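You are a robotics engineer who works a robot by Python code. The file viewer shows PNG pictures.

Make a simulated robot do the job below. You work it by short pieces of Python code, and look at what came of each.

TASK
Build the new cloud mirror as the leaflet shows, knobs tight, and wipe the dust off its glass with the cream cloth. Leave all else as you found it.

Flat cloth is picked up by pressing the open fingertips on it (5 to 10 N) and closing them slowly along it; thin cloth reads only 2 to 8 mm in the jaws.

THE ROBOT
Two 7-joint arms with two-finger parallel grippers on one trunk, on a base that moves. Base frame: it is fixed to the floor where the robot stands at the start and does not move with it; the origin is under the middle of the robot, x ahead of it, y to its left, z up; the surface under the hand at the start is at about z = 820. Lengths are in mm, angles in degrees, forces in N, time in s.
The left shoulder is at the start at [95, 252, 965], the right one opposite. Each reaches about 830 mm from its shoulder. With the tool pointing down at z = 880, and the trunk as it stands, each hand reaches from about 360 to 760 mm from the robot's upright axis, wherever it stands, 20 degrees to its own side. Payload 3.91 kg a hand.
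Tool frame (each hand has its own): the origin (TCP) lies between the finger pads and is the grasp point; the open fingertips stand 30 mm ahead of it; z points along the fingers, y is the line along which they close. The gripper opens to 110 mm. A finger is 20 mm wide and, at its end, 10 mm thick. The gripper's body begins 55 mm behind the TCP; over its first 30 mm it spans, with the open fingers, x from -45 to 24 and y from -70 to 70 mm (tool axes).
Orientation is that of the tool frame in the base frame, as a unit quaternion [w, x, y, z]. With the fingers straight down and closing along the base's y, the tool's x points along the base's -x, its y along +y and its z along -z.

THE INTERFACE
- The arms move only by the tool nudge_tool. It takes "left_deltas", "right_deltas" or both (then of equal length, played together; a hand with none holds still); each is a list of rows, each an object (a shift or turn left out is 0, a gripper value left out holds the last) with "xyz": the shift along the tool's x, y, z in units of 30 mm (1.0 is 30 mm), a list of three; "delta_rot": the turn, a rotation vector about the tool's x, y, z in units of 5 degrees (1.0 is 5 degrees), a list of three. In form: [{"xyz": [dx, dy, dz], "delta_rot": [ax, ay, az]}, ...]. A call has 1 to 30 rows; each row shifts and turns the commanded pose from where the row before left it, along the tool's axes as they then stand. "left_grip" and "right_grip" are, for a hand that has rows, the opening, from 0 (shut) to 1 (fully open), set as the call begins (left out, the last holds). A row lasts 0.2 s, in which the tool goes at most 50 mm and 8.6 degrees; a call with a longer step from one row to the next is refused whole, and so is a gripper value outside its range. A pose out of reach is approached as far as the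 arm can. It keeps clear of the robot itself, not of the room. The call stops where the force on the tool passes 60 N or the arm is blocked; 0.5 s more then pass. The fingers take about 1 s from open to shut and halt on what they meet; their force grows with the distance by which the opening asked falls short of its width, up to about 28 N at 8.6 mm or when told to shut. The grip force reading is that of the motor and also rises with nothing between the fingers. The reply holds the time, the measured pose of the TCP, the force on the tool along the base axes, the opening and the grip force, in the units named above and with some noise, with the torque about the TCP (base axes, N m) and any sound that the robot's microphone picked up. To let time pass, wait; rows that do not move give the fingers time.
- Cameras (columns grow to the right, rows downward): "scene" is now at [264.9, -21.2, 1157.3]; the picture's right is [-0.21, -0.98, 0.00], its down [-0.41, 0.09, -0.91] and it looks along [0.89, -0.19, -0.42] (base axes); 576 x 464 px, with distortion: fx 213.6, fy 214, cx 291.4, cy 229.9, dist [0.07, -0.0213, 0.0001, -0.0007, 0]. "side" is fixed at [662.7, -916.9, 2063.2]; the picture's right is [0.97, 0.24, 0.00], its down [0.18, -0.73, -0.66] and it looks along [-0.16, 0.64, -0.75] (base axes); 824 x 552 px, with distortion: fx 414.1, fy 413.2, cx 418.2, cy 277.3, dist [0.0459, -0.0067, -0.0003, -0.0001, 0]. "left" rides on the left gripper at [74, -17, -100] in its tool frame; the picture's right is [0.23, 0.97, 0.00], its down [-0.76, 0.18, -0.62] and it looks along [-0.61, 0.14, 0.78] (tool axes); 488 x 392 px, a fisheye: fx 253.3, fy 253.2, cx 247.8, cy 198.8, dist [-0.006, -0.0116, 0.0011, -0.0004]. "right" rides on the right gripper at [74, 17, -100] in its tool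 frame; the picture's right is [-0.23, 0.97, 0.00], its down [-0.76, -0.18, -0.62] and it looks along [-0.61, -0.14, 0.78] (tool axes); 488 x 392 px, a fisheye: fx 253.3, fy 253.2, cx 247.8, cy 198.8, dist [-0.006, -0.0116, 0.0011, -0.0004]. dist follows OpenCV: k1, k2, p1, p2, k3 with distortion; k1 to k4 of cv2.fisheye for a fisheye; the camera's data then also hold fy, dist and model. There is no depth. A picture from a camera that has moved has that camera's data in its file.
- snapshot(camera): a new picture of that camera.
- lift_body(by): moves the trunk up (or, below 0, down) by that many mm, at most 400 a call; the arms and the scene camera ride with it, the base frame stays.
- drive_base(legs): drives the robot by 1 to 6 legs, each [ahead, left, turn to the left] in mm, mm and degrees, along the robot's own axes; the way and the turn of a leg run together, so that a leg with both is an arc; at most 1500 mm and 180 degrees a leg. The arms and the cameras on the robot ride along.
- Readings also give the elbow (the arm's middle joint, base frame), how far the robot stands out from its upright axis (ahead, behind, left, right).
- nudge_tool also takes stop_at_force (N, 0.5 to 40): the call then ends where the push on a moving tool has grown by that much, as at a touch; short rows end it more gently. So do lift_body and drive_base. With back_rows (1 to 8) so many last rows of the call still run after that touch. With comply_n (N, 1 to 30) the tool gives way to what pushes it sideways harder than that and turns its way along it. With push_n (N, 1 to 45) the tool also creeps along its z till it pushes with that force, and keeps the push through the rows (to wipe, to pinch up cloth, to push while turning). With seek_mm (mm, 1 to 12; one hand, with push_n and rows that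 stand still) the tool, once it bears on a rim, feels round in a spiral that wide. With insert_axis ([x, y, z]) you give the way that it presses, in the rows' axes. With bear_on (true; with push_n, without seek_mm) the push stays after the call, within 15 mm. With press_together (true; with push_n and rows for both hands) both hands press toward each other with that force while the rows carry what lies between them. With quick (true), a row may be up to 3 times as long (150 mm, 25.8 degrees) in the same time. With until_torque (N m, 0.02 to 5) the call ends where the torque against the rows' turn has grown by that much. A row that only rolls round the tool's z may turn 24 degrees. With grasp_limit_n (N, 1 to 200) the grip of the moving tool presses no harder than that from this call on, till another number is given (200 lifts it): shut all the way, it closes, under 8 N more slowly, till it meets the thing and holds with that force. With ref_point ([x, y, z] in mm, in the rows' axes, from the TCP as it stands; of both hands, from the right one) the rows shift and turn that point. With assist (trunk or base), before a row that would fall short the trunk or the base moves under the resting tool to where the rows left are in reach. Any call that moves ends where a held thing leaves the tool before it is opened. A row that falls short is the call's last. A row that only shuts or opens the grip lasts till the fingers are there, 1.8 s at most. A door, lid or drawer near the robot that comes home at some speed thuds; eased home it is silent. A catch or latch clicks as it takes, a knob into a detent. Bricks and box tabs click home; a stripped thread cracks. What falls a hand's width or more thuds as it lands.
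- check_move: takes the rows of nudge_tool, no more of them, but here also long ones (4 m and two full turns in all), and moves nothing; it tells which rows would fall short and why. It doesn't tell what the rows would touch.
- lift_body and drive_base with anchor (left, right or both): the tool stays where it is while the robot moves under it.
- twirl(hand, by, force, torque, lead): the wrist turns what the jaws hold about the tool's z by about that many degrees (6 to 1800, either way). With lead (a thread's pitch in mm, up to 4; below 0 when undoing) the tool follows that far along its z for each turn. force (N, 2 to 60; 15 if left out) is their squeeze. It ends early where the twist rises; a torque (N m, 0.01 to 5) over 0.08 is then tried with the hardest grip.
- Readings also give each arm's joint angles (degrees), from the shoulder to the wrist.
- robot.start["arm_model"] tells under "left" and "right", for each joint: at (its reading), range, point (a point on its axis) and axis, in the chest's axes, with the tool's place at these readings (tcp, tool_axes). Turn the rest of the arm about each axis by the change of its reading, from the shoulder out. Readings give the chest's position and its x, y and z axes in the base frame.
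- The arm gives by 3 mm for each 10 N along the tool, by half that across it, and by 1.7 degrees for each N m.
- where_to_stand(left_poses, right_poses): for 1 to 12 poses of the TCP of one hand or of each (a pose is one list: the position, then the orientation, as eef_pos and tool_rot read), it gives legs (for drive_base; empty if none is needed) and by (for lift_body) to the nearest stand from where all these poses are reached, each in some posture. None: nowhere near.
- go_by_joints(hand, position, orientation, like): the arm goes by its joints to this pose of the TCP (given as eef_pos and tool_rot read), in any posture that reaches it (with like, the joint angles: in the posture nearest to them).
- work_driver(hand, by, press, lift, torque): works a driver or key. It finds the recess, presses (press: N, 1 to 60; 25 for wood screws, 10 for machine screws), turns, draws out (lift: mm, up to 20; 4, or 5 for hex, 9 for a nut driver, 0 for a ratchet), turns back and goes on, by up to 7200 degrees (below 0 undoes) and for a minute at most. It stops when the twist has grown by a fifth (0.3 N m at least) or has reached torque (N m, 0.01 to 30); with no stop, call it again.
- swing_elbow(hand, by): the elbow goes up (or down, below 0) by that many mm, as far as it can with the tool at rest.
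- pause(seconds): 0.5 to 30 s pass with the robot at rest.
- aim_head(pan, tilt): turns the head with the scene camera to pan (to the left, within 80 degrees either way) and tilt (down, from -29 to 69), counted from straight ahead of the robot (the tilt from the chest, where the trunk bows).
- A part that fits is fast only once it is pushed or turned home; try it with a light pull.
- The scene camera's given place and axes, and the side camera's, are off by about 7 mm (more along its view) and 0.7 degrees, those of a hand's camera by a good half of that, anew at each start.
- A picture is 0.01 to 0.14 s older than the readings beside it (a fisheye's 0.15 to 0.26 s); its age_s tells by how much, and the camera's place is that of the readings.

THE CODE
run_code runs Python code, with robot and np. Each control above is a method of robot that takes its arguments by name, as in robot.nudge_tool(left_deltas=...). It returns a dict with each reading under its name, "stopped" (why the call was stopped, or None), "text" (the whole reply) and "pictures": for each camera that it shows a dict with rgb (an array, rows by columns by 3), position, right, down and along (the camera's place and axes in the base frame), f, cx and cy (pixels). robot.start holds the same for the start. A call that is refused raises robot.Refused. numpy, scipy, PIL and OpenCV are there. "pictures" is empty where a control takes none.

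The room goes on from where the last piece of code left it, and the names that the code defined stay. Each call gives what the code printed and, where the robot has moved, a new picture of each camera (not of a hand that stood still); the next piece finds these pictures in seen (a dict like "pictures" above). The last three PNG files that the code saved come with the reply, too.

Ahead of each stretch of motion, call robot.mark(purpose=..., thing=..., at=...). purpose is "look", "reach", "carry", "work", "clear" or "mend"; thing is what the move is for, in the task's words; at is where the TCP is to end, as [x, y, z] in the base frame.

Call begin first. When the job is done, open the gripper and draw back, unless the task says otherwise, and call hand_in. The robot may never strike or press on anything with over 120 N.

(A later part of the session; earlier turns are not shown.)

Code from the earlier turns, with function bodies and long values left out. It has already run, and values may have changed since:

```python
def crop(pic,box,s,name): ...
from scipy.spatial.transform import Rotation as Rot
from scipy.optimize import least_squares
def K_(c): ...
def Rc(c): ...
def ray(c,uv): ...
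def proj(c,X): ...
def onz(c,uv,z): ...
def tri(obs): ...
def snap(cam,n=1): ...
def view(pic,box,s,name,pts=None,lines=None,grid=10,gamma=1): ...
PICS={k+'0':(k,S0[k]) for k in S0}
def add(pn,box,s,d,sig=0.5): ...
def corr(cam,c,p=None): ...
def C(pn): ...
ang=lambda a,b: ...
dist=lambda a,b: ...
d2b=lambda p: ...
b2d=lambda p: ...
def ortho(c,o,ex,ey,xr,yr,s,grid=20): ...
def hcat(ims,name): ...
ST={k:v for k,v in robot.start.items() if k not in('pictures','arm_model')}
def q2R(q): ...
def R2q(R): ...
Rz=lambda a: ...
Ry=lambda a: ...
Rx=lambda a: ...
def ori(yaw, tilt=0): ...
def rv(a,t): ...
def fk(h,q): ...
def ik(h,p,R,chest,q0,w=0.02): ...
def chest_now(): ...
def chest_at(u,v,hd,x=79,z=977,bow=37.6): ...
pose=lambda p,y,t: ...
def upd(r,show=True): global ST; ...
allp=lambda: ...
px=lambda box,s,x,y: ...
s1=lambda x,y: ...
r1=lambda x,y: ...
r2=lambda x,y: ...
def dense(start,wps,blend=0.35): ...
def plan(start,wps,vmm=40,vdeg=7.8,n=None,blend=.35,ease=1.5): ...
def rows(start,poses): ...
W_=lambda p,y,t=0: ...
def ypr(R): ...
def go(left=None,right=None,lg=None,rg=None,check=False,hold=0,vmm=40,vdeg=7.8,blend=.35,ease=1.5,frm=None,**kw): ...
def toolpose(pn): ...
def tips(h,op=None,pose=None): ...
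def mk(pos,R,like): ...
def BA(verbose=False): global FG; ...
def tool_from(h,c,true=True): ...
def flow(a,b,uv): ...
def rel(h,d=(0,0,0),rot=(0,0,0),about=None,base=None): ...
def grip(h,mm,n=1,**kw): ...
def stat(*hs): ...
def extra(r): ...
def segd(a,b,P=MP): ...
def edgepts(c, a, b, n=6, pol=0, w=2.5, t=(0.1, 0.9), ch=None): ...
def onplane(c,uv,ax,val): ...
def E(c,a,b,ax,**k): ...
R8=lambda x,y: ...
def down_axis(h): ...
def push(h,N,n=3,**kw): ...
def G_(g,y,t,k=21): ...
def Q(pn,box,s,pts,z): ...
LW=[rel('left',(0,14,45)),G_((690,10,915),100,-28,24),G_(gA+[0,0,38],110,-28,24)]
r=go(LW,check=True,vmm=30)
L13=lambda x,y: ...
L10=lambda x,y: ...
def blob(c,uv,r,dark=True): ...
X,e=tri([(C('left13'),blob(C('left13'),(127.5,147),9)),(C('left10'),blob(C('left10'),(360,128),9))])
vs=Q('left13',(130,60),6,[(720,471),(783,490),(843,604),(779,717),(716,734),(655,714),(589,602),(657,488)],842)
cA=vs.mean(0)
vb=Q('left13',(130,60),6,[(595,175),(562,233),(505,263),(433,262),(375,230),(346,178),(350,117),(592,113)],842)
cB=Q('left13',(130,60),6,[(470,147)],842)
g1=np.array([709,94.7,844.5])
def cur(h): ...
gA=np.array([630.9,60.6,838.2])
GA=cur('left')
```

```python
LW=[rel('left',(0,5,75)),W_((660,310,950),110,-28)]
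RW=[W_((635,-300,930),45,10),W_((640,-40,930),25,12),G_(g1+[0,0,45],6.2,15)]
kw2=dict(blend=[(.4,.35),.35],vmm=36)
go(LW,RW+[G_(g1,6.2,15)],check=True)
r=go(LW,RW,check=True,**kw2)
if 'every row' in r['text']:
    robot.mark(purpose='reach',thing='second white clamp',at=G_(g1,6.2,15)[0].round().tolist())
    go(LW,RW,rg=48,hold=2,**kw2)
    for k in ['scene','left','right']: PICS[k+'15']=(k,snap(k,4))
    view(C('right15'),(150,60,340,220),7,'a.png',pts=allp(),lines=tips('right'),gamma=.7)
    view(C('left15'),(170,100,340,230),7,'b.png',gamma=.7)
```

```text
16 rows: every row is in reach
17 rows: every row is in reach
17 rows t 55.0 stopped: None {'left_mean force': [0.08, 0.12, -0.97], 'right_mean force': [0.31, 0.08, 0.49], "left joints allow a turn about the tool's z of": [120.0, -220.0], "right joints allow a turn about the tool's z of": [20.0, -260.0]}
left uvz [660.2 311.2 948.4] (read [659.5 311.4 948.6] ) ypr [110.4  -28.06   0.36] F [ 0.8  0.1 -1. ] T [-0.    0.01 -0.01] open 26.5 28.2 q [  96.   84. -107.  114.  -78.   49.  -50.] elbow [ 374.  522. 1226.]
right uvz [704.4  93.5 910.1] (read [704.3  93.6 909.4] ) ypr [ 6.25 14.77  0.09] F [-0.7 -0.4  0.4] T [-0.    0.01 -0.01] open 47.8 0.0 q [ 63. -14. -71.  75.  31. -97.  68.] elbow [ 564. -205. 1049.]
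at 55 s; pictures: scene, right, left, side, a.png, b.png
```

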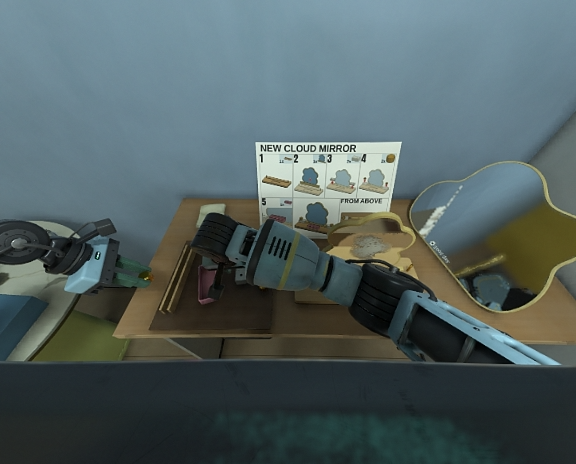

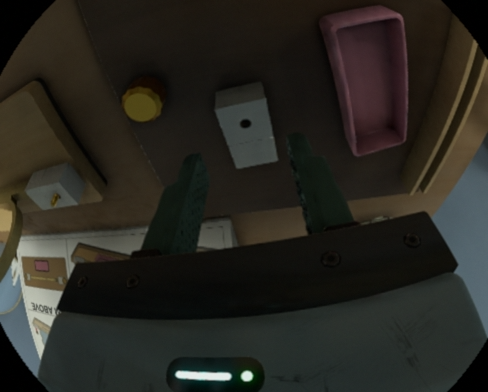

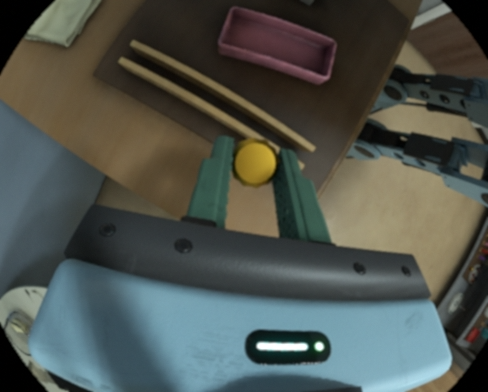

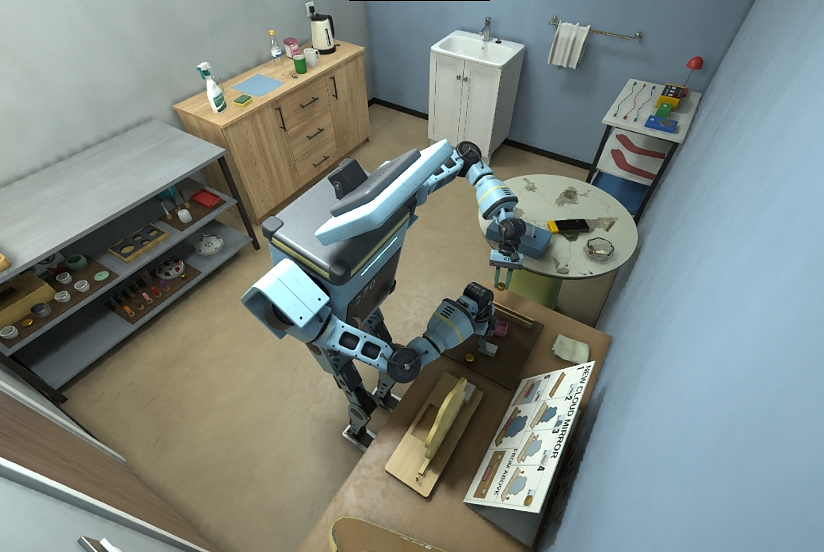

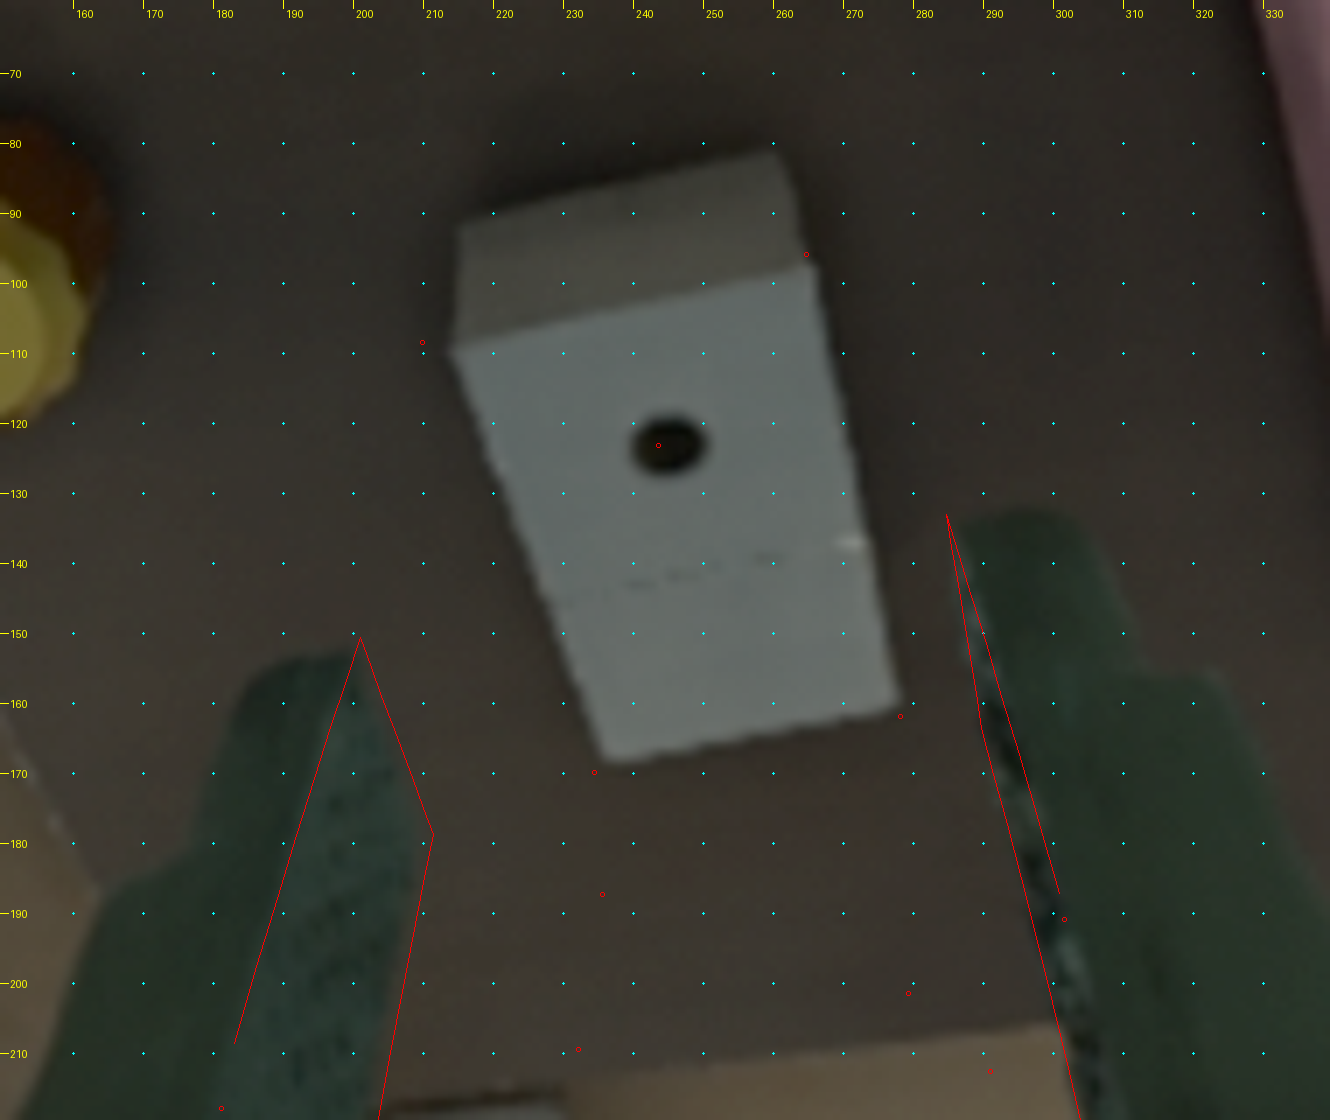

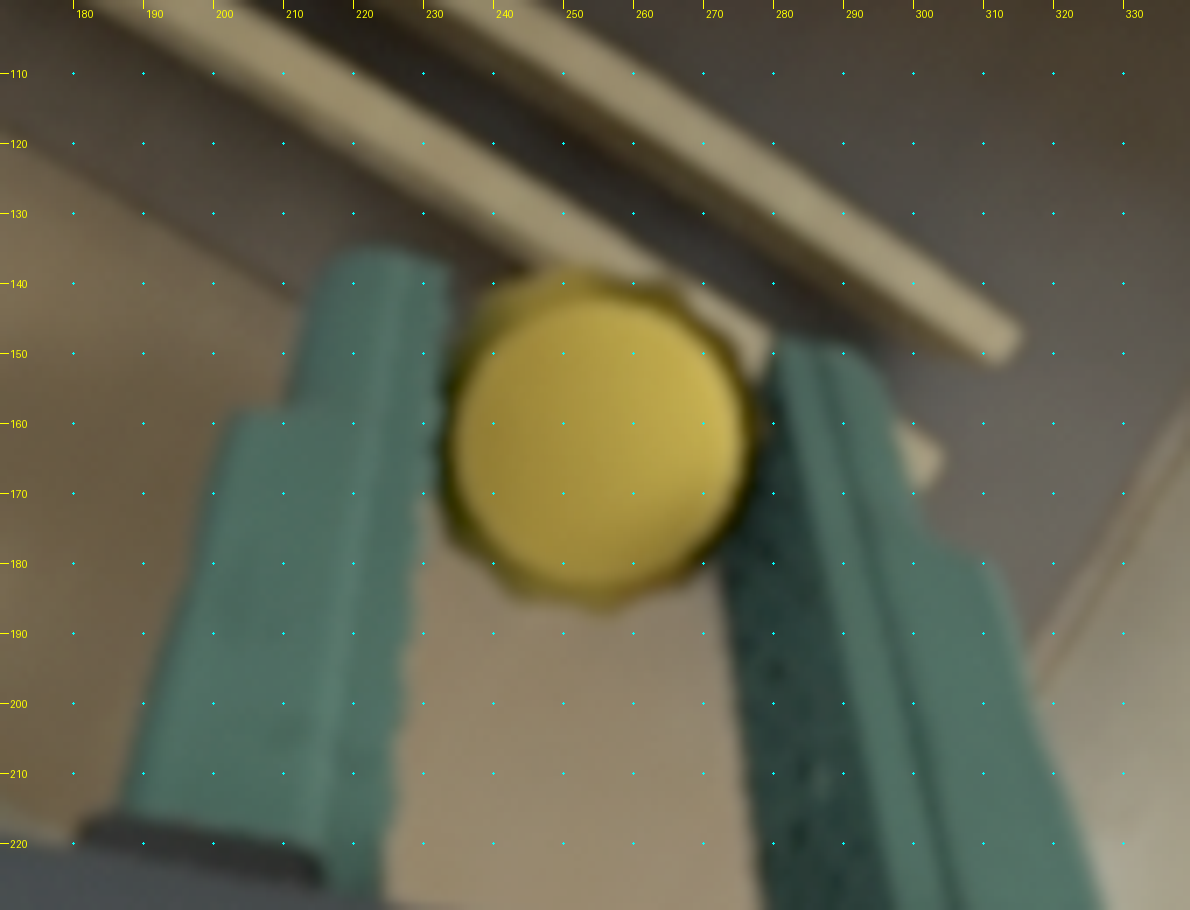

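```python
def fitbox(c,uv,model,x0,prior=None):
    f=lambda x:np.r_[(proj(c,d2b(model(x)))-uv).ravel(),prior(x) if prior else []]
    s=least_squares(f,x0); print(s.x,'res',s.fun.round(1)); return s.x
def clampm(x):
    u,v,z,y,H,Lb,Lf=x; P=np.array([(-Lb,-16,0),(-Lb,16,0),(Lf,16,0),(Lf,-16,0),(-Lb,-16,-H),(-Lb,16,-H),(0,0,0)])
    return P@Rz(y).T+[u,v,z]
uv=np.array([px((150,60),7,*p) for p in [(447,352),(817,264),(902,706),(604,768),(461,222),(781,147),(669,446)]])
x=fitbox(C('right15'),uv,clampm,[709,95,852,6,25,16,40.])
x=fitbox(C('right15'),uv,clampm,[709,95,852,6,25,16,40.],lambda x:[(x[2]-851.5)/2])
y1=x[3]; g1=np.array([x[0],x[1],843.5])
r=go(right=[G_(g1+[0,0,22],y1,15),G_(g1,y1,15)],vmm=12,check=True)
if 'every row' in r['text']:
    go(right=[G_(g1+[0,0,22],y1,15),G_(g1,y1,15)],vmm=12)
```

```text
[707.15  95.77 855.34   6.39  23.49  15.43  39.06] res [ 0.  -0.2 -0.5  0.5  0.1  0.2  0.2 -0.3 -0.4 -0.1  0.6 -0.1  0.  -0. ]
[708.75  95.72 853.14   6.36  23.64  15.76  39.69] res [ 0.4 -0.5 -0.9  0.5 -0.3  0.3  0.6 -0.5 -0.  -0.1  0.2  0.   0.  -0.   0.8]
5 rows: every row is in reach
5 rows t 56.5 stopped: None {"right joints allow a turn about the tool's z of": [10.0, -260.0]}
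right uvz [705.3  94.2 862.8] (read [704.7  93.5 862.3] ) ypr [ 6.24 15.26  0.02] F [-0.   0.1 -0.2] T [0.02 0.03 0.02] open 47.8 0.0 q [ 60. -14. -74.  69.  28. -90.  67.] elbow [ 552. -201. 1031.]
at 56 s; pictures: scene, right, side
```

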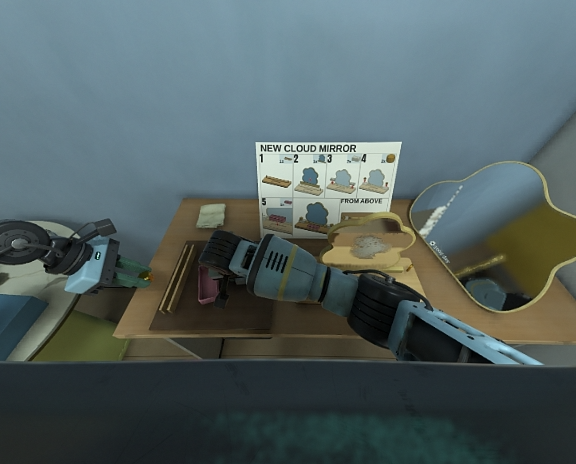

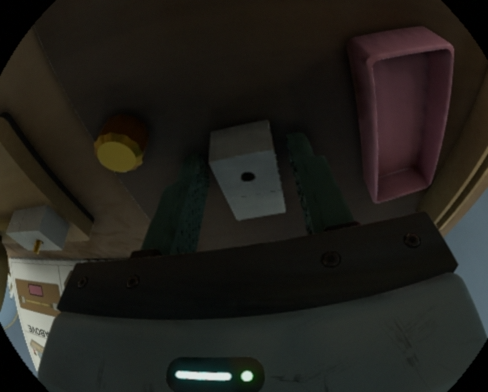

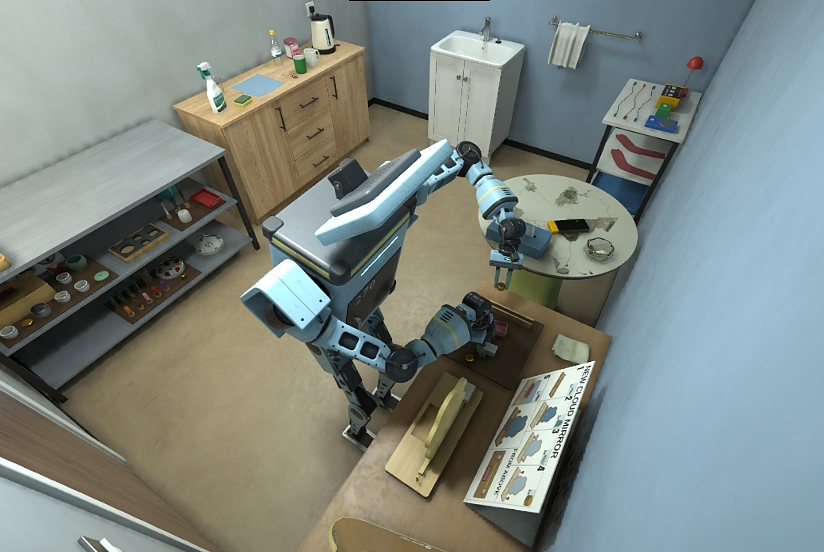

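```python
grip('right',0); G1=cur('right'); t1=ypr(G1[1])[1]
RW=[G_((703,88,912),y1,t1),G_((640,-60,915),30,t1),G_((636,-300,915),70,t1),G_((655,-430,912),88,t1),G_((734.5,-412,906),90,t1),G_((734.5,-384,902),90,t1)]
r=go(right=RW,check=True,vmm=34,blend=.4,ease=2.5)
if 'every row' in r['text'] and 28<ST['right_opening']<34:
    robot.mark(purpose='carry',thing='white clamp onto the right stud',at=G_((734.5,-383,858),90,15)[0].round().tolist())
    go(right=RW,vmm=34,blend=.4,ease=2.5,hold=2)
    for k in ['scene','side','right']: PICS[k+'16']=(k,snap(k,4))
    view(C('right16'),(160,50,340,240),6,'a.png',pts=allp(),gamma=.7)
    view(C('scene16'),(370,200,520,320),7,'b.png',gamma=.8)
```

```text
t 57.0 stopped: None {'left_mean force': [0.13, 0.19, -1.17], 'right_mean force': [-0.07, 0.44, -0.06], "right joints allow a turn about the tool's z of": [10.0, -260.0]}
right uvz [705.1  94.3 862.7] (read [704.5  93.7 862.2] ) ypr [ 6.23 15.27  0.02] F [-0.  -0.2  0.4] T [-0.02 -0.01 -0.04] open 30.9 27.8 q [ 60. -14. -74.  69.  28. -90.  67.] elbow [ 551. -201. 1035.]
22 rows: every row is in reach
22 rows t 61.9 stopped: None {'left_mean force': [0.34, -0.25, -0.88], 'right_mean force': [0.02, -0.08, -0.22], "right joints allow a turn about the tool's z of": [230.0, -110.0]}
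right uvz [ 733.4 -387.6  923. ] (read [ 733.8 -388.4  921.9] ) ypr [89.98 14.98 -0.04] F [ 0.3  0.5 -0.2] T [ 0.01 -0.01 -0.03] open 30.9 27.8 q [ 62.  61. -61. 100.  83. -78. -57.] elbow [ 465. -590. 1134.]
at 62 s; pictures: scene, right, side, a.png, b.png
```

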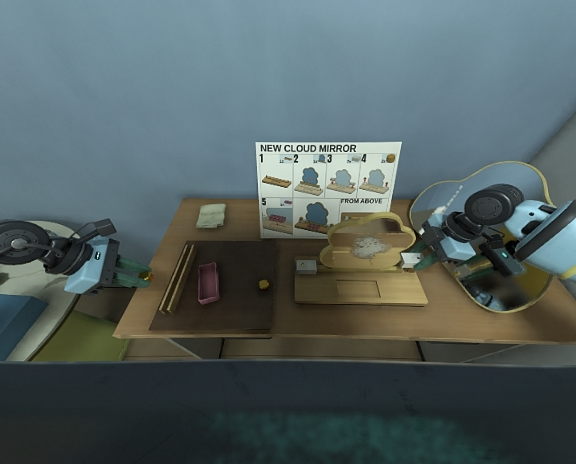

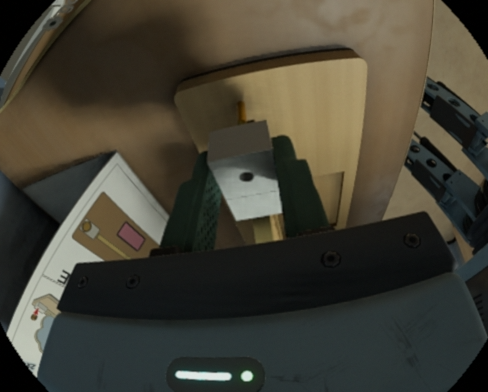

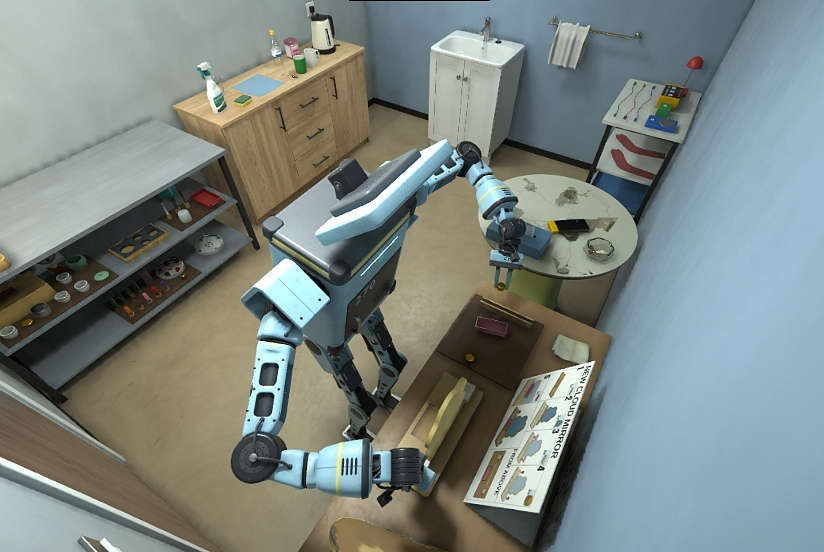

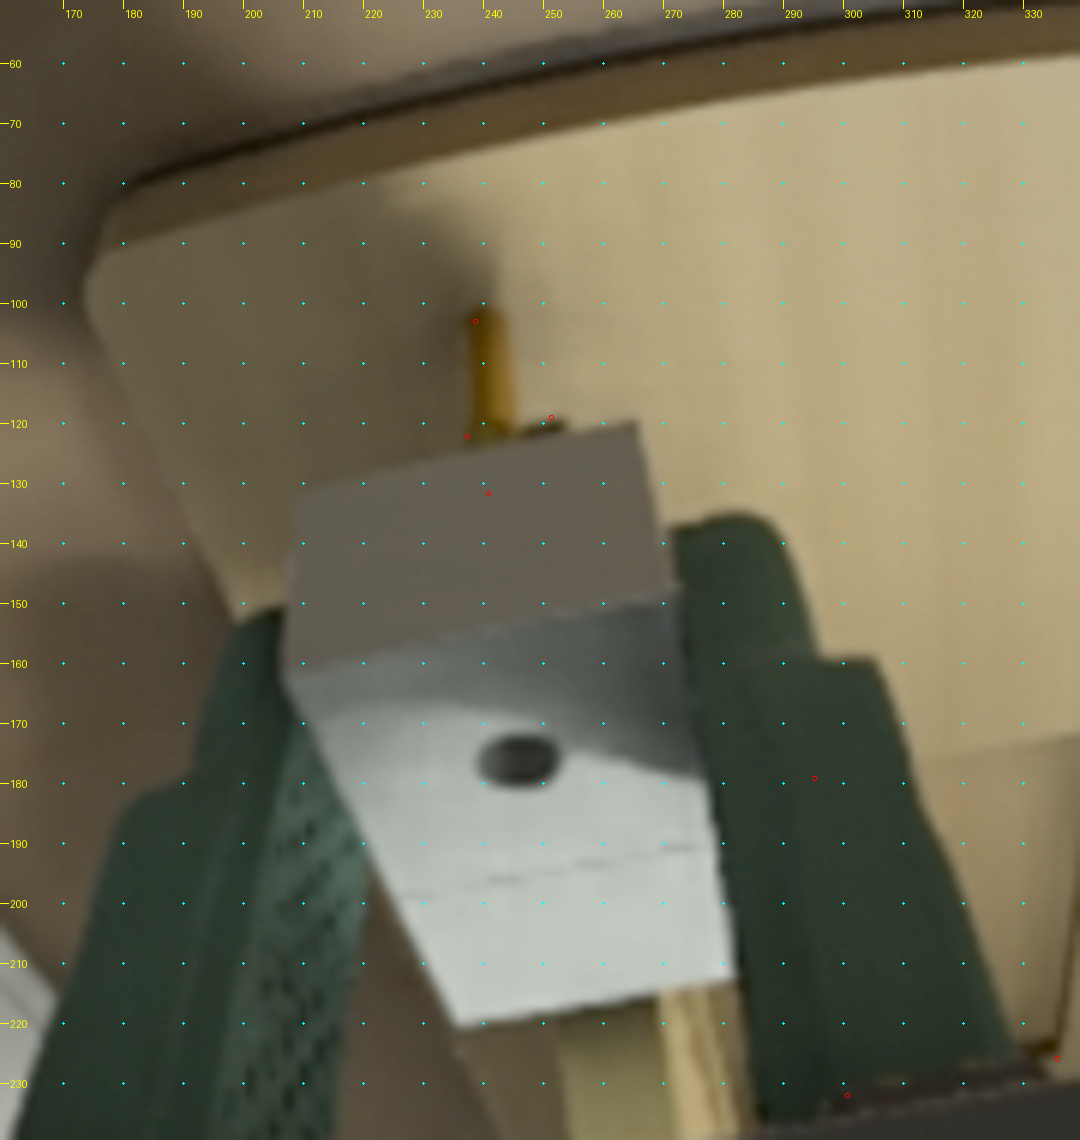

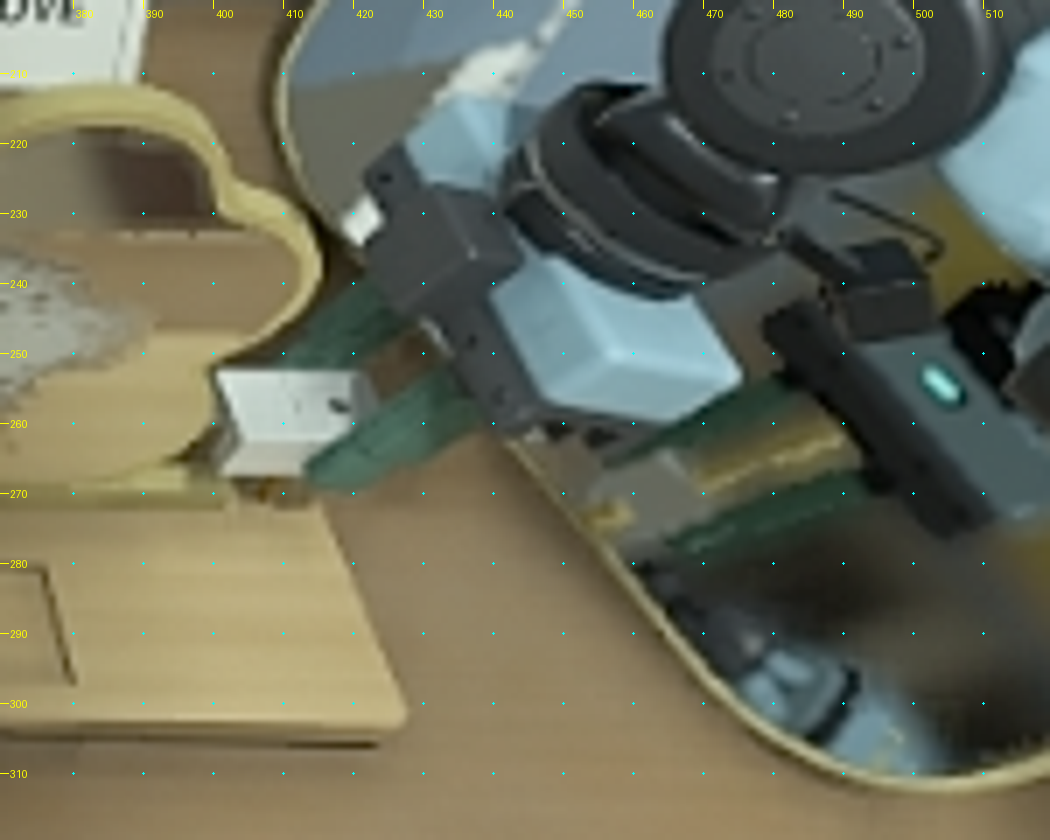

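```python
c=C('right16')
uv=np.array([px((160,50),6,*p) for p in [(277,672),(683,588),(740,978),(456,1030),(301,492),(637,417),(519,761)]])
x=fitbox(c,uv,clampm,[734,-384,911,90,24,16,40.])
xb=fitbox(c,uv,clampm,[734,-384,911,90,24,16,40.],lambda x:[(x[2]-912)/.5])
pc,Rc_=tool_from('right',c)
for y in (x,xb): print('hole in tool',Rc_.T@(d2b(y[:3])-pc))
print('tcp cam',b2d(pc),'cam',b2d(c['position']))
for z in (840.5,841.7,843): print(Q('right16',(160,50),6,[(486,322),(562,416),(1056,1050)],z).round(1).tolist())
print(onplane(c,[px((160,50),6,493,420)],1,-383))
print(onplane(c,[px((160,50),6,556,1030),px((160,50),6,657,1010)],1,-336))
sc=C('scene16'); X,e=tri([(sc,px((370,200),7,339,404)),(c,uv[6])]); print('hole tri',b2d(X),e)
X,e=tri([(C('scene13'),px((280,205),8,1016,526)),(c,px((160,50),6,486,322))]); print('stud base tri',b2d(X),e)
```

```text
[ 733.31 -381.65  911.5    89.31   23.43   16.19   40.69] res [ 0.8 -0.5 -1.2  0.6  0.9  0.4 -0.3 -0.4 -0.8 -0.3  0.9  0.1 -0.1  0. ]
[ 733.23 -382.13  911.93   89.32   23.38   16.08   40.51] res [ 0.6 -0.4 -1.1  0.7  1.   0.4 -0.4 -0.4 -0.9 -0.3  1.   0.1 -0.1  0.  -0.1]
hole in tool [-1.77 -0.35 13.48]
hole in tool [-1.42 -0.27 12.93]
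tcp cam [ 732.94 -386.85  924.06] cam [ 715.86 -478.36  998.64]
[[733.4, -381.9, 840.5], [727.5, -365.7, 840.5], [653.3, -176.9, 840.5]]
[[733.3, -382.6, 841.7], [727.4, -366.5, 841.7], [653.8, -179.2, 841.7]]
[[733.2, -383.4, 843.0], [727.3, -367.5, 843.0], [654.3, -181.6, 843.0]]
[[ 733.21 -383.    862.85]]
[[ 739.45 -336.    910.73]
 [ 728.01 -336.    910.35]]
hole tri [ 733.27 -383.65  913.57] [[0.1, 0.2], [-0.7, 0.6]]
stud base tri [ 733.82 -382.97  842.88] [[0.1, 0.2], [-0.8, 0.6]]
at 62 s; pictures: none, as the robot has not moved
```

```python
go(right=[rel('right',(0,-.2,-50))],vmm=3.5,ease=0,stop_at_force=4)
print('height over pick',cur('right')[0][2]-G1[0][2])
for k in ['scene','right']: PICS[k+'17']=(k,snap(k,4))
view(C('right17'),(160,70,340,250),5,'a.png',pts=allp(),gamma=.7)
```

```text
15 rows t 65.6 stopped: stopped in row 15 (right hand): the force on the tool changed by as much as was asked; the commanded pose now lies on the row's line, as far along as the tool got {"right joints allow a turn about the tool's z of": [230.0, -110.0], 'stopped in row 15 (right hand)': "the force on the tool changed by as much as was asked; the commanded pose now lies on the row's line, as far along as the tool got"}
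right uvz [ 733.6 -388.   877.2] (read [ 734.6 -388.1  877. ] ) ypr [89.97 15.03 -0.04] F [0.8 0.1 0.1] T [ 0.06  0.05 -0.01] open 30.9 28.2 q [ 58.  59. -62.  95.  81. -74. -60.] elbow [ 467. -581. 1119.]
height over pick 14.460662650014228
at 66 s; pictures: scene, right, side, a.png
```

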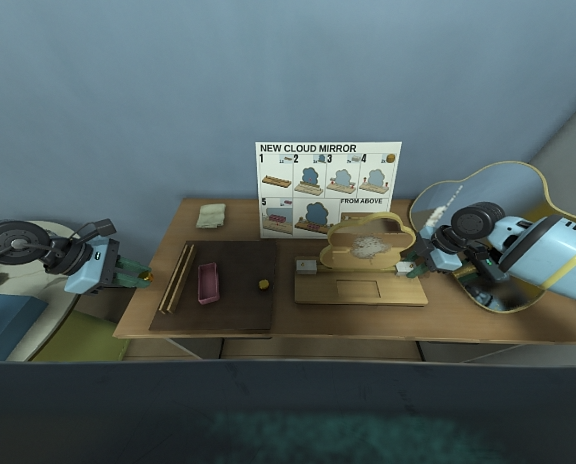

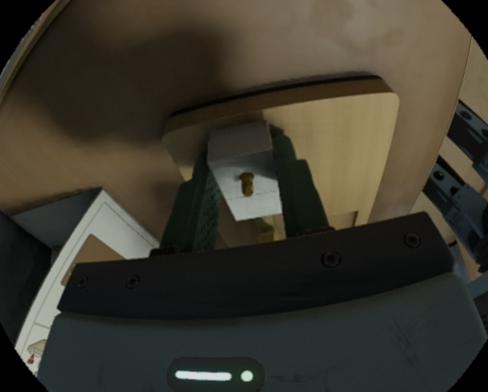

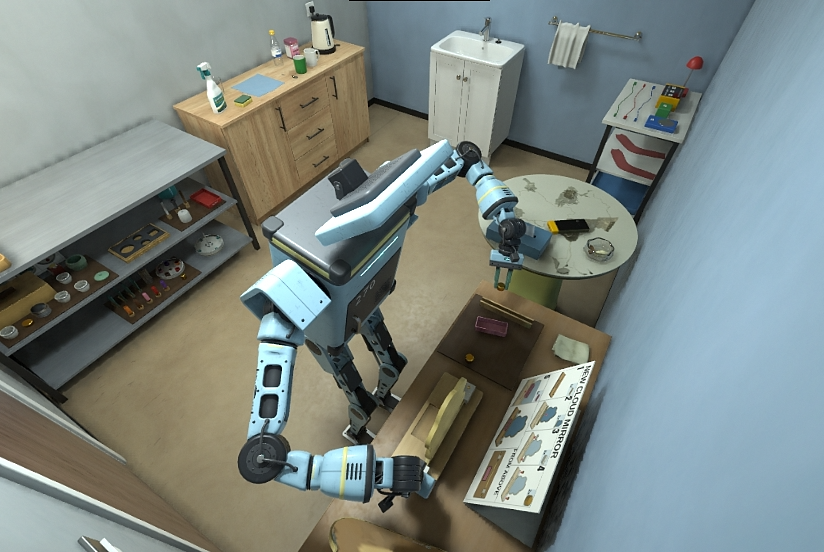

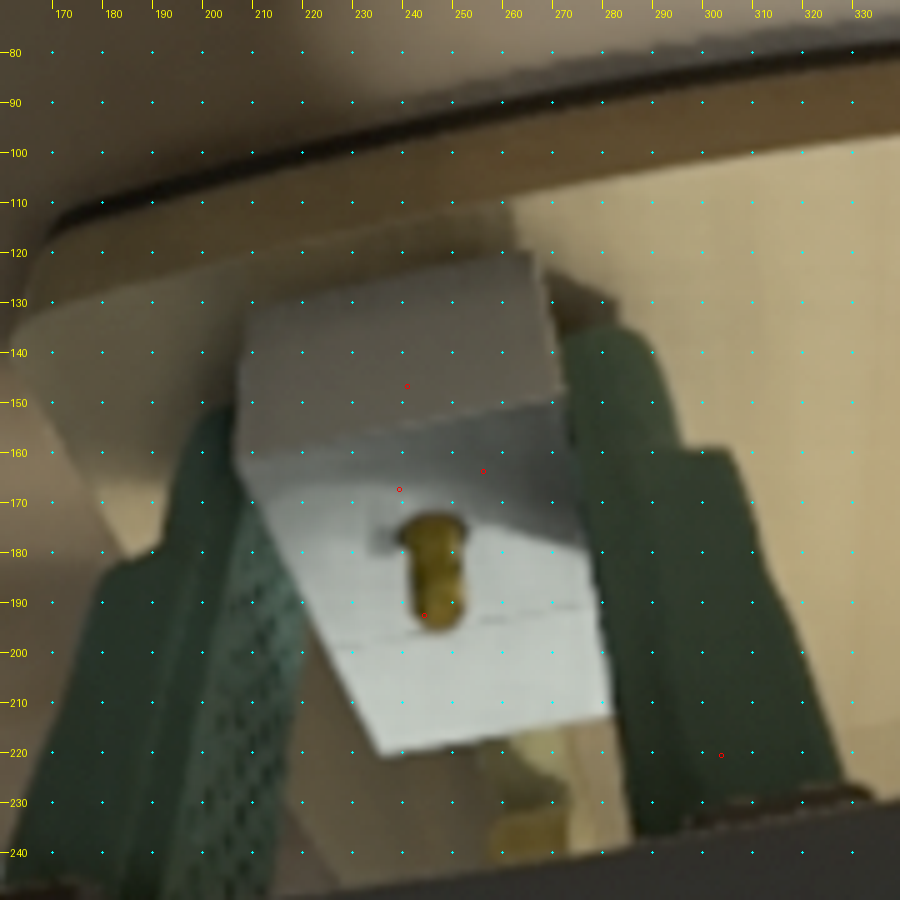

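```python
robot.mark(purpose='work',thing='white clamp, pressed home on the right stud',at=cur('right')[0].round().tolist())
push('right',8,3)
gB=np.array([684.5,29.5,840.3])
RW=[G_((734,-420,905),90,16),G_((650,-425,910),86,16),G_((636,-300,910),72,17),G_((640,-70,905),55,20),G_(gB+[0,0,38],61,22,24)]
r=go(right=RW,check=True,vmm=36,blend=.4)
go(right=RW+[G_(gB,61,22,24)],check=True,vmm=36,blend=.4)
if 'every row' in r['text'] and abs(cur('right')[0][2]-877)<3:
    robot.mark(purpose='clear',thing='white clamp',at=RW[0][0].round().tolist())
    grip('right',46)
    robot.mark(purpose='reach',thing='second knob',at=G_(gB,61,22,24)[0].round().tolist())
    go(right=RW,vmm=36,blend=.4,hold=2)
    for k in ['scene','right','side']: PICS[k+'18']=(k,snap(k,4))
    view(C('right18'),(160,70,340,220),7,'a.png',pts=allp(),gamma=.6)
```

```text
t 66.3 stopped: None {'left_mean force': [-0.26, -0.15, -0.52], 'right_mean force': [-1.05, -0.74, 5.39], "right joints allow a turn about the tool's z of": [230.0, -110.0]}
right uvz [ 734.3 -387.7  876.8] (read [ 734.7 -388.3  876.9] ) ypr [89.99 15.33 -0.08] F [-1.1 -1.2  9. ] T [0.16 0.1  0.03] open 30.9 28.1 q [ 58.  58. -62.  95.  81. -73. -60.] elbow [ 467. -581. 1119.]
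18 rows: every row is in reach
19 rows: every row is in reach
t 67.3 stopped: None {'left_mean force': [0.13, 0.17, -0.55], 'right_mean force': [0.09, -0.2, 0.04], "right joints allow a turn about the tool's z of": [230.0, -110.0]}
right uvz [ 734.5 -387.7  876.9] (read [ 734.8 -388.2  877. ] ) ypr [90.09 15.37 -0.13] F [ 0.5 -0.   0.6] T [ 0.02 -0.06  0.02] open 46.1 0.0 q [ 58.  59. -62.  95.  81. -73. -60.] elbow [ 467. -581. 1119.]
18 rows t 71.6 stopped: None {'left_mean force': [-0.14, -0.08, -0.97], 'right_mean force': [0.24, 0.22, -0.31], "right joints allow a turn about the tool's z of": [140.0, -240.0]}
right uvz [678.7  21.2 893.1] (read [679.2  20.6 893.3] ) ypr [61.04 21.84  0.  ] F [-0.5  0.2  0.4] T [-0.02  0.    0.02] open 46.1 0.1 q [ 59.   9. -73.  99.  42. -81.  18.] elbow [ 565. -336. 1023.]
at 72 s; pictures: scene, right, side, a.png
```

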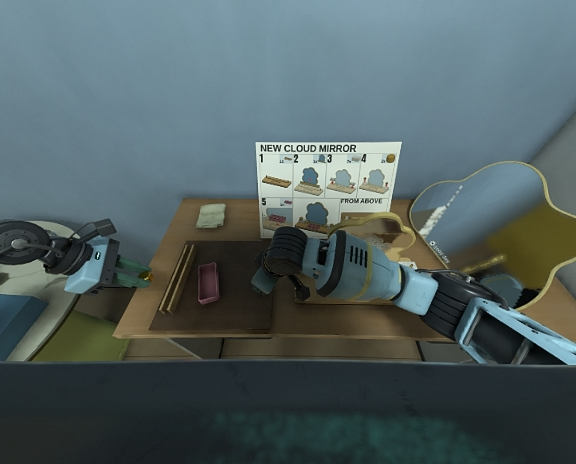

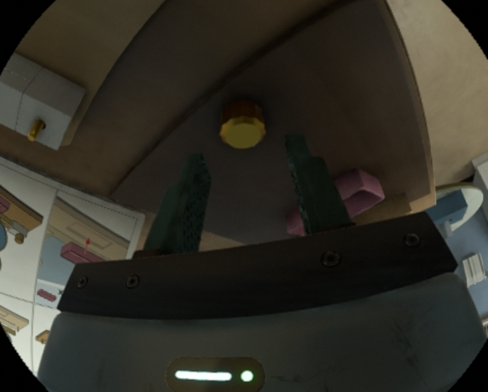

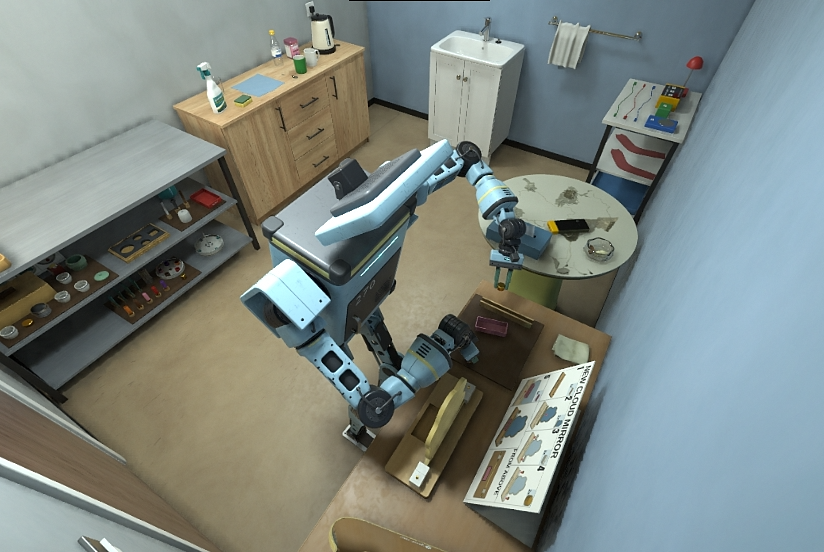

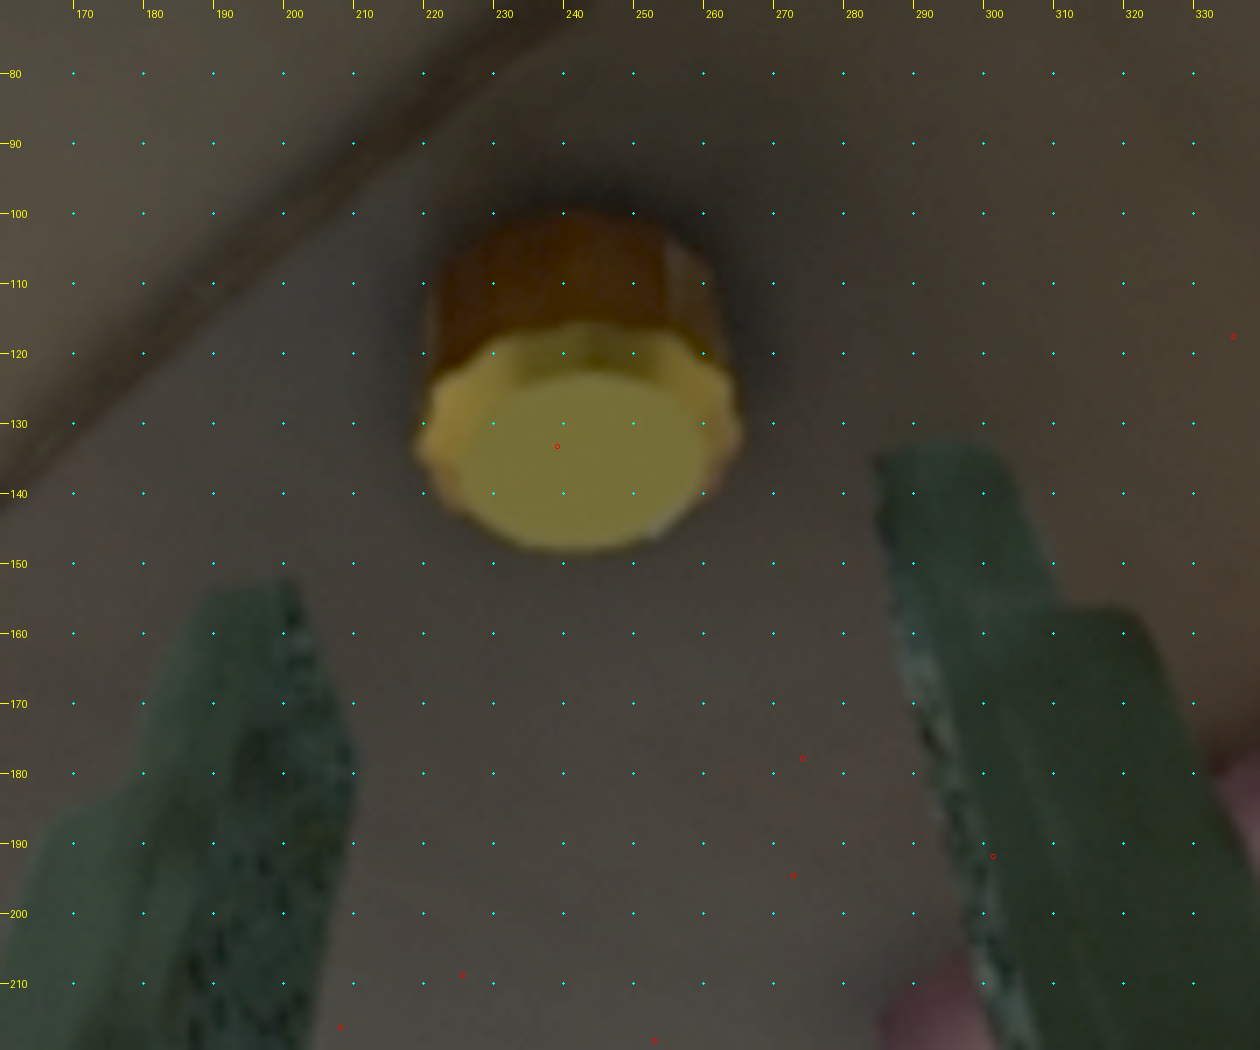

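```python
def knobm(x):
    u,v,z,a,ch,H=x; P=[(0,0,0)]+[(15*np.cos(np.radians(a+k)),15*np.sin(np.radians(a+k)),-ch) for k in (90,-90,0,-30,-60,30,60)]+[(15*np.cos(np.radians(a)),15*np.sin(np.radians(a)),-H)]
    return np.array(P)+[u,v,z]
uv=np.array([px((160,70),7,*p) for p in [(582,464),(415,448),(746,429),(589,321),(672,332),(731,374),(504,334),(435,383),(580,207)]])
x=fitbox(C('right18'),uv,knobm,[684,30,846,255,3,19.])
xb=fitbox(C('right18'),uv,knobm,[684,30,846,255,3,19.],lambda x:[(x[2]-847)/.3])
X,e=tri([(C('right18'),uv[0]),L13(468,138),L10(1219,122)]); print(b2d(X),e)
view(C('right18'),(0,40,120,170),7,'a.png',pts=allp(),gamma=.6)
view(C('right15'),(10,60,180,220),6,'b.png',pts=allp(),gamma=.6)
```

```text
[685.98  34.16 844.1  226.24   3.29  18.68] res [ 0.4 -0.   0.4 -0.5 -0.1  0.8 -0.1 -0.8  0.3 -0.1  0.   0.3 -0.6  0.2  0.3  0.1 -0.6  0.1]
[684.48  32.18 846.95 226.2    3.5   18.31] res [ 0.5  0.5 -0.2 -0.3  0.4  1.  -0.1 -1.   0.6 -0.3  0.5  0.3 -0.9  0.  -0.2  0.1 -0.6  0.1 -0.2]
[684.33  29.92 846.93] [[-1.8, -1.4], [-1.3, -0.7], [1.8, 1.3]]
at 72 s; pictures: a.png, b.png
```

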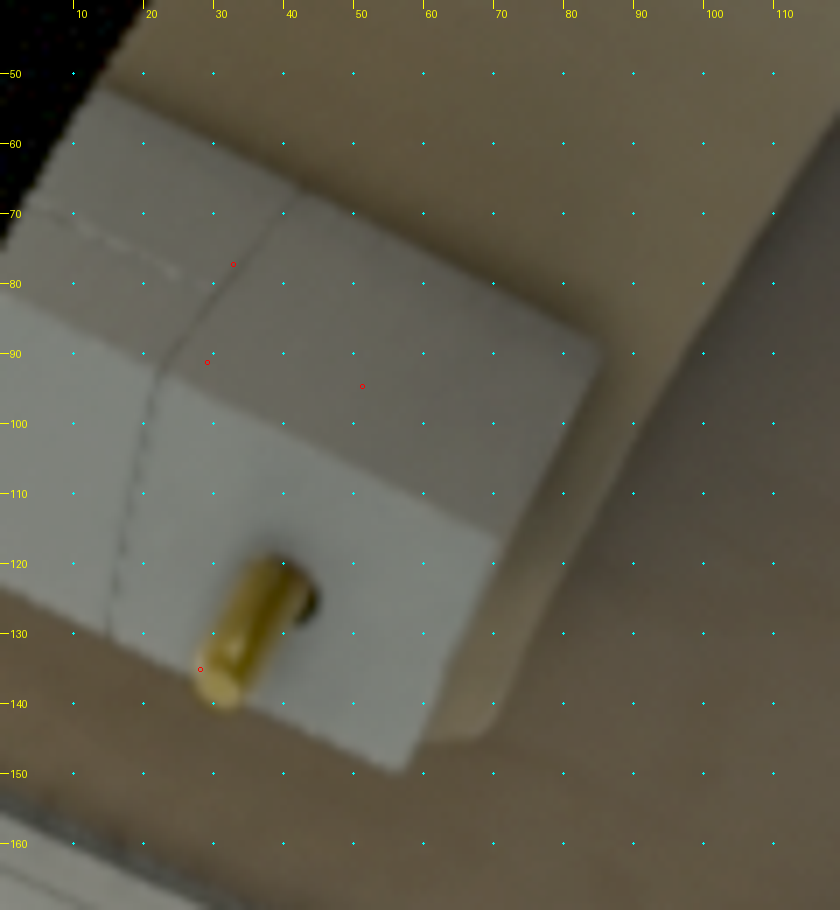

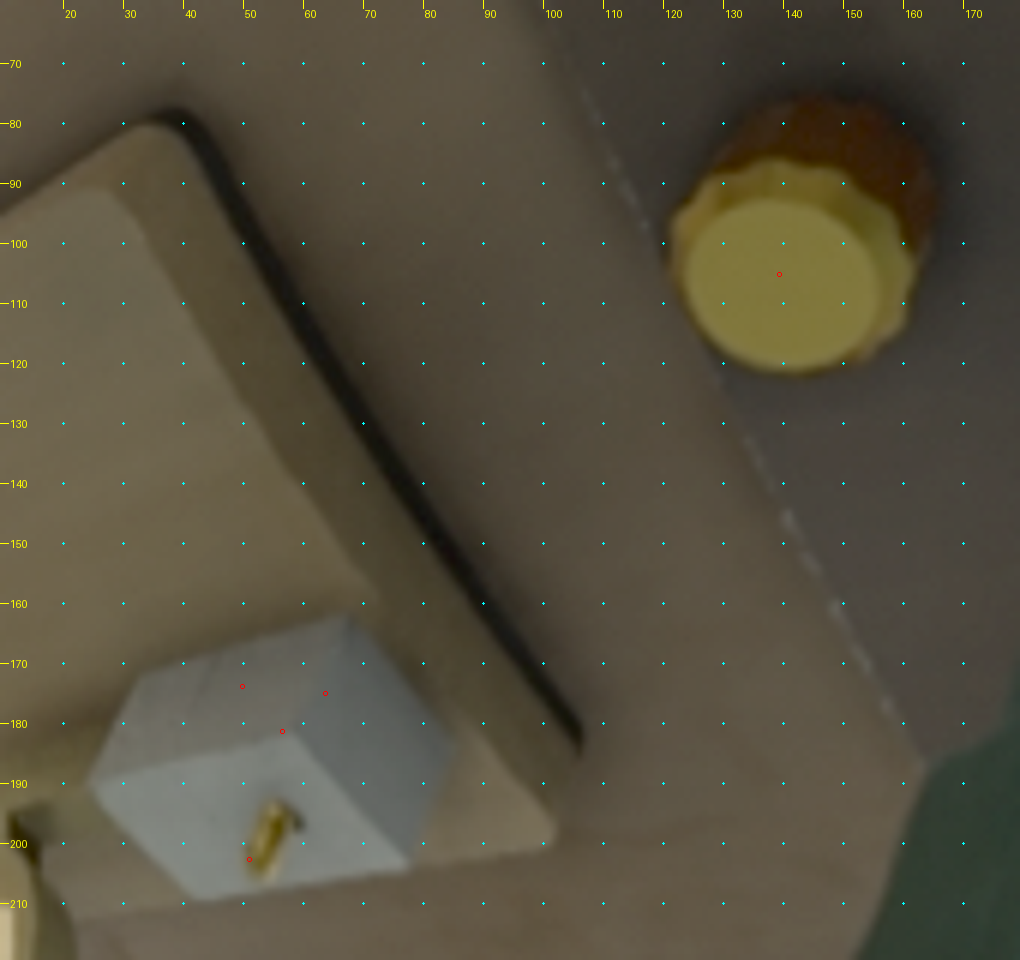

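```python
gB=np.array([684.8,31.5,840.2])
go(right=[G_(gB+[0,0,18],61,22,24),G_(gB,61,22,24)],vmm=12)
grip('right',0); GB=cur('right')
print(b2d(GB[0]+24*GB[1][:,2]),b2d(GA[0]+24*GA[1][:,2]))
tB=ypr(GB[1])[1]; tA=-27.9
RW=[G_(gB+[-5,-5,60],61,tB,24),G_((640,-70,908),58,tB,24),G_((636,-300,910),80,tB,24),G_((655,-430,908),105,tB,24),G_((734,-420,903),135,tB,24),G_((734.2,-383,895),150,tB,24)]
LW=[G_((670,150,925),120,tA,24),G_((711,-66.5,895),150,tA,24)]
r=go(LW,RW,check=True,vmm=34,blend=.4,ease=2.5)
```

```text
4 rows t 72.8 stopped: None {"right joints allow a turn about the tool's z of": [130.0, -240.0]}
right uvz [680.8  22.9 862.7] (read [681.3  22.1 862.4] ) ypr [61.06 21.89  0.05] F [ 0.6 -0.   0.8] T [ 0.03 -0.02  0.  ] open 46.1 0.1 q [ 58.   9. -74.  95.  40. -78.  16.] elbow [ 557. -334. 1014.]
t 73.3 stopped: None {'left_mean force': [-0.33, -0.24, -0.95], 'right_mean force': [-0.11, 0.07, 0.07], "right joints allow a turn about the tool's z of": [130.0, -240.0]}
right uvz [680.7  23.  862.7] (read [681.2  22.3 862.4] ) ypr [61.08 21.94  0.03] F [ 0.6 -0.5  0.1] T [-0.01  0.01 -0.02] open 26.7 27.7 q [ 58.   9. -74.  95.  40. -78.  16.] elbow [ 557. -334. 1014.]
[685.04  30.89 840.43] [632.66  60.32 838.39]
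23 rows: every row is in reach
at 73 s; pictures: scene, right, side
```

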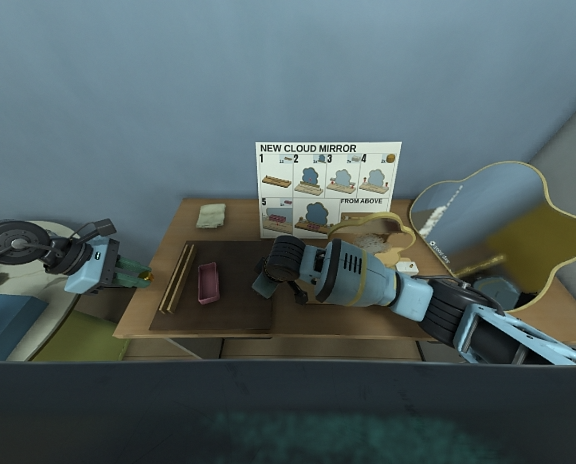

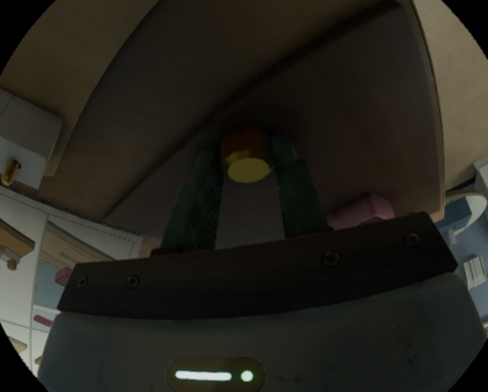

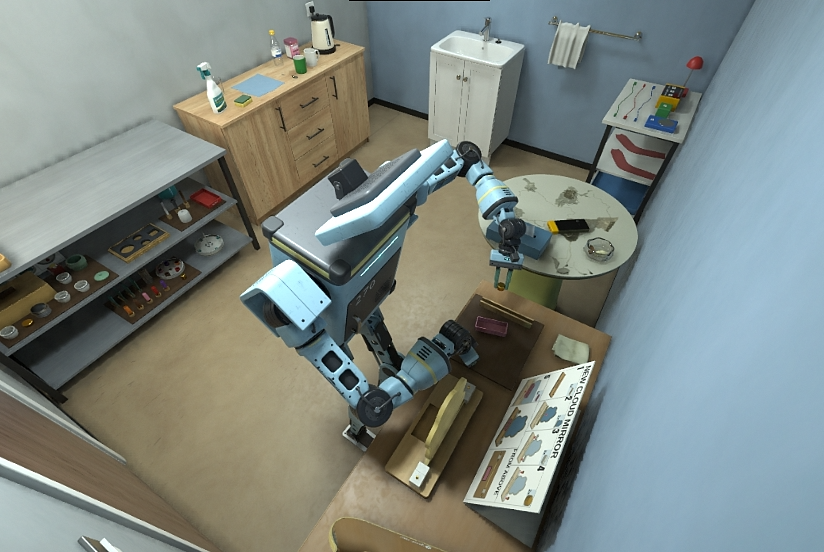

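```python
from matplotlib.path import Path as MPath
```

```text
Traceback (most recent call last):
  File "code46", line 2, in <module>
    from matplotlib.path import Path as MPath
ModuleNotFoundError: No module named 'matplotlib'
at 73 s; pictures: none, as the robot has not moved
```

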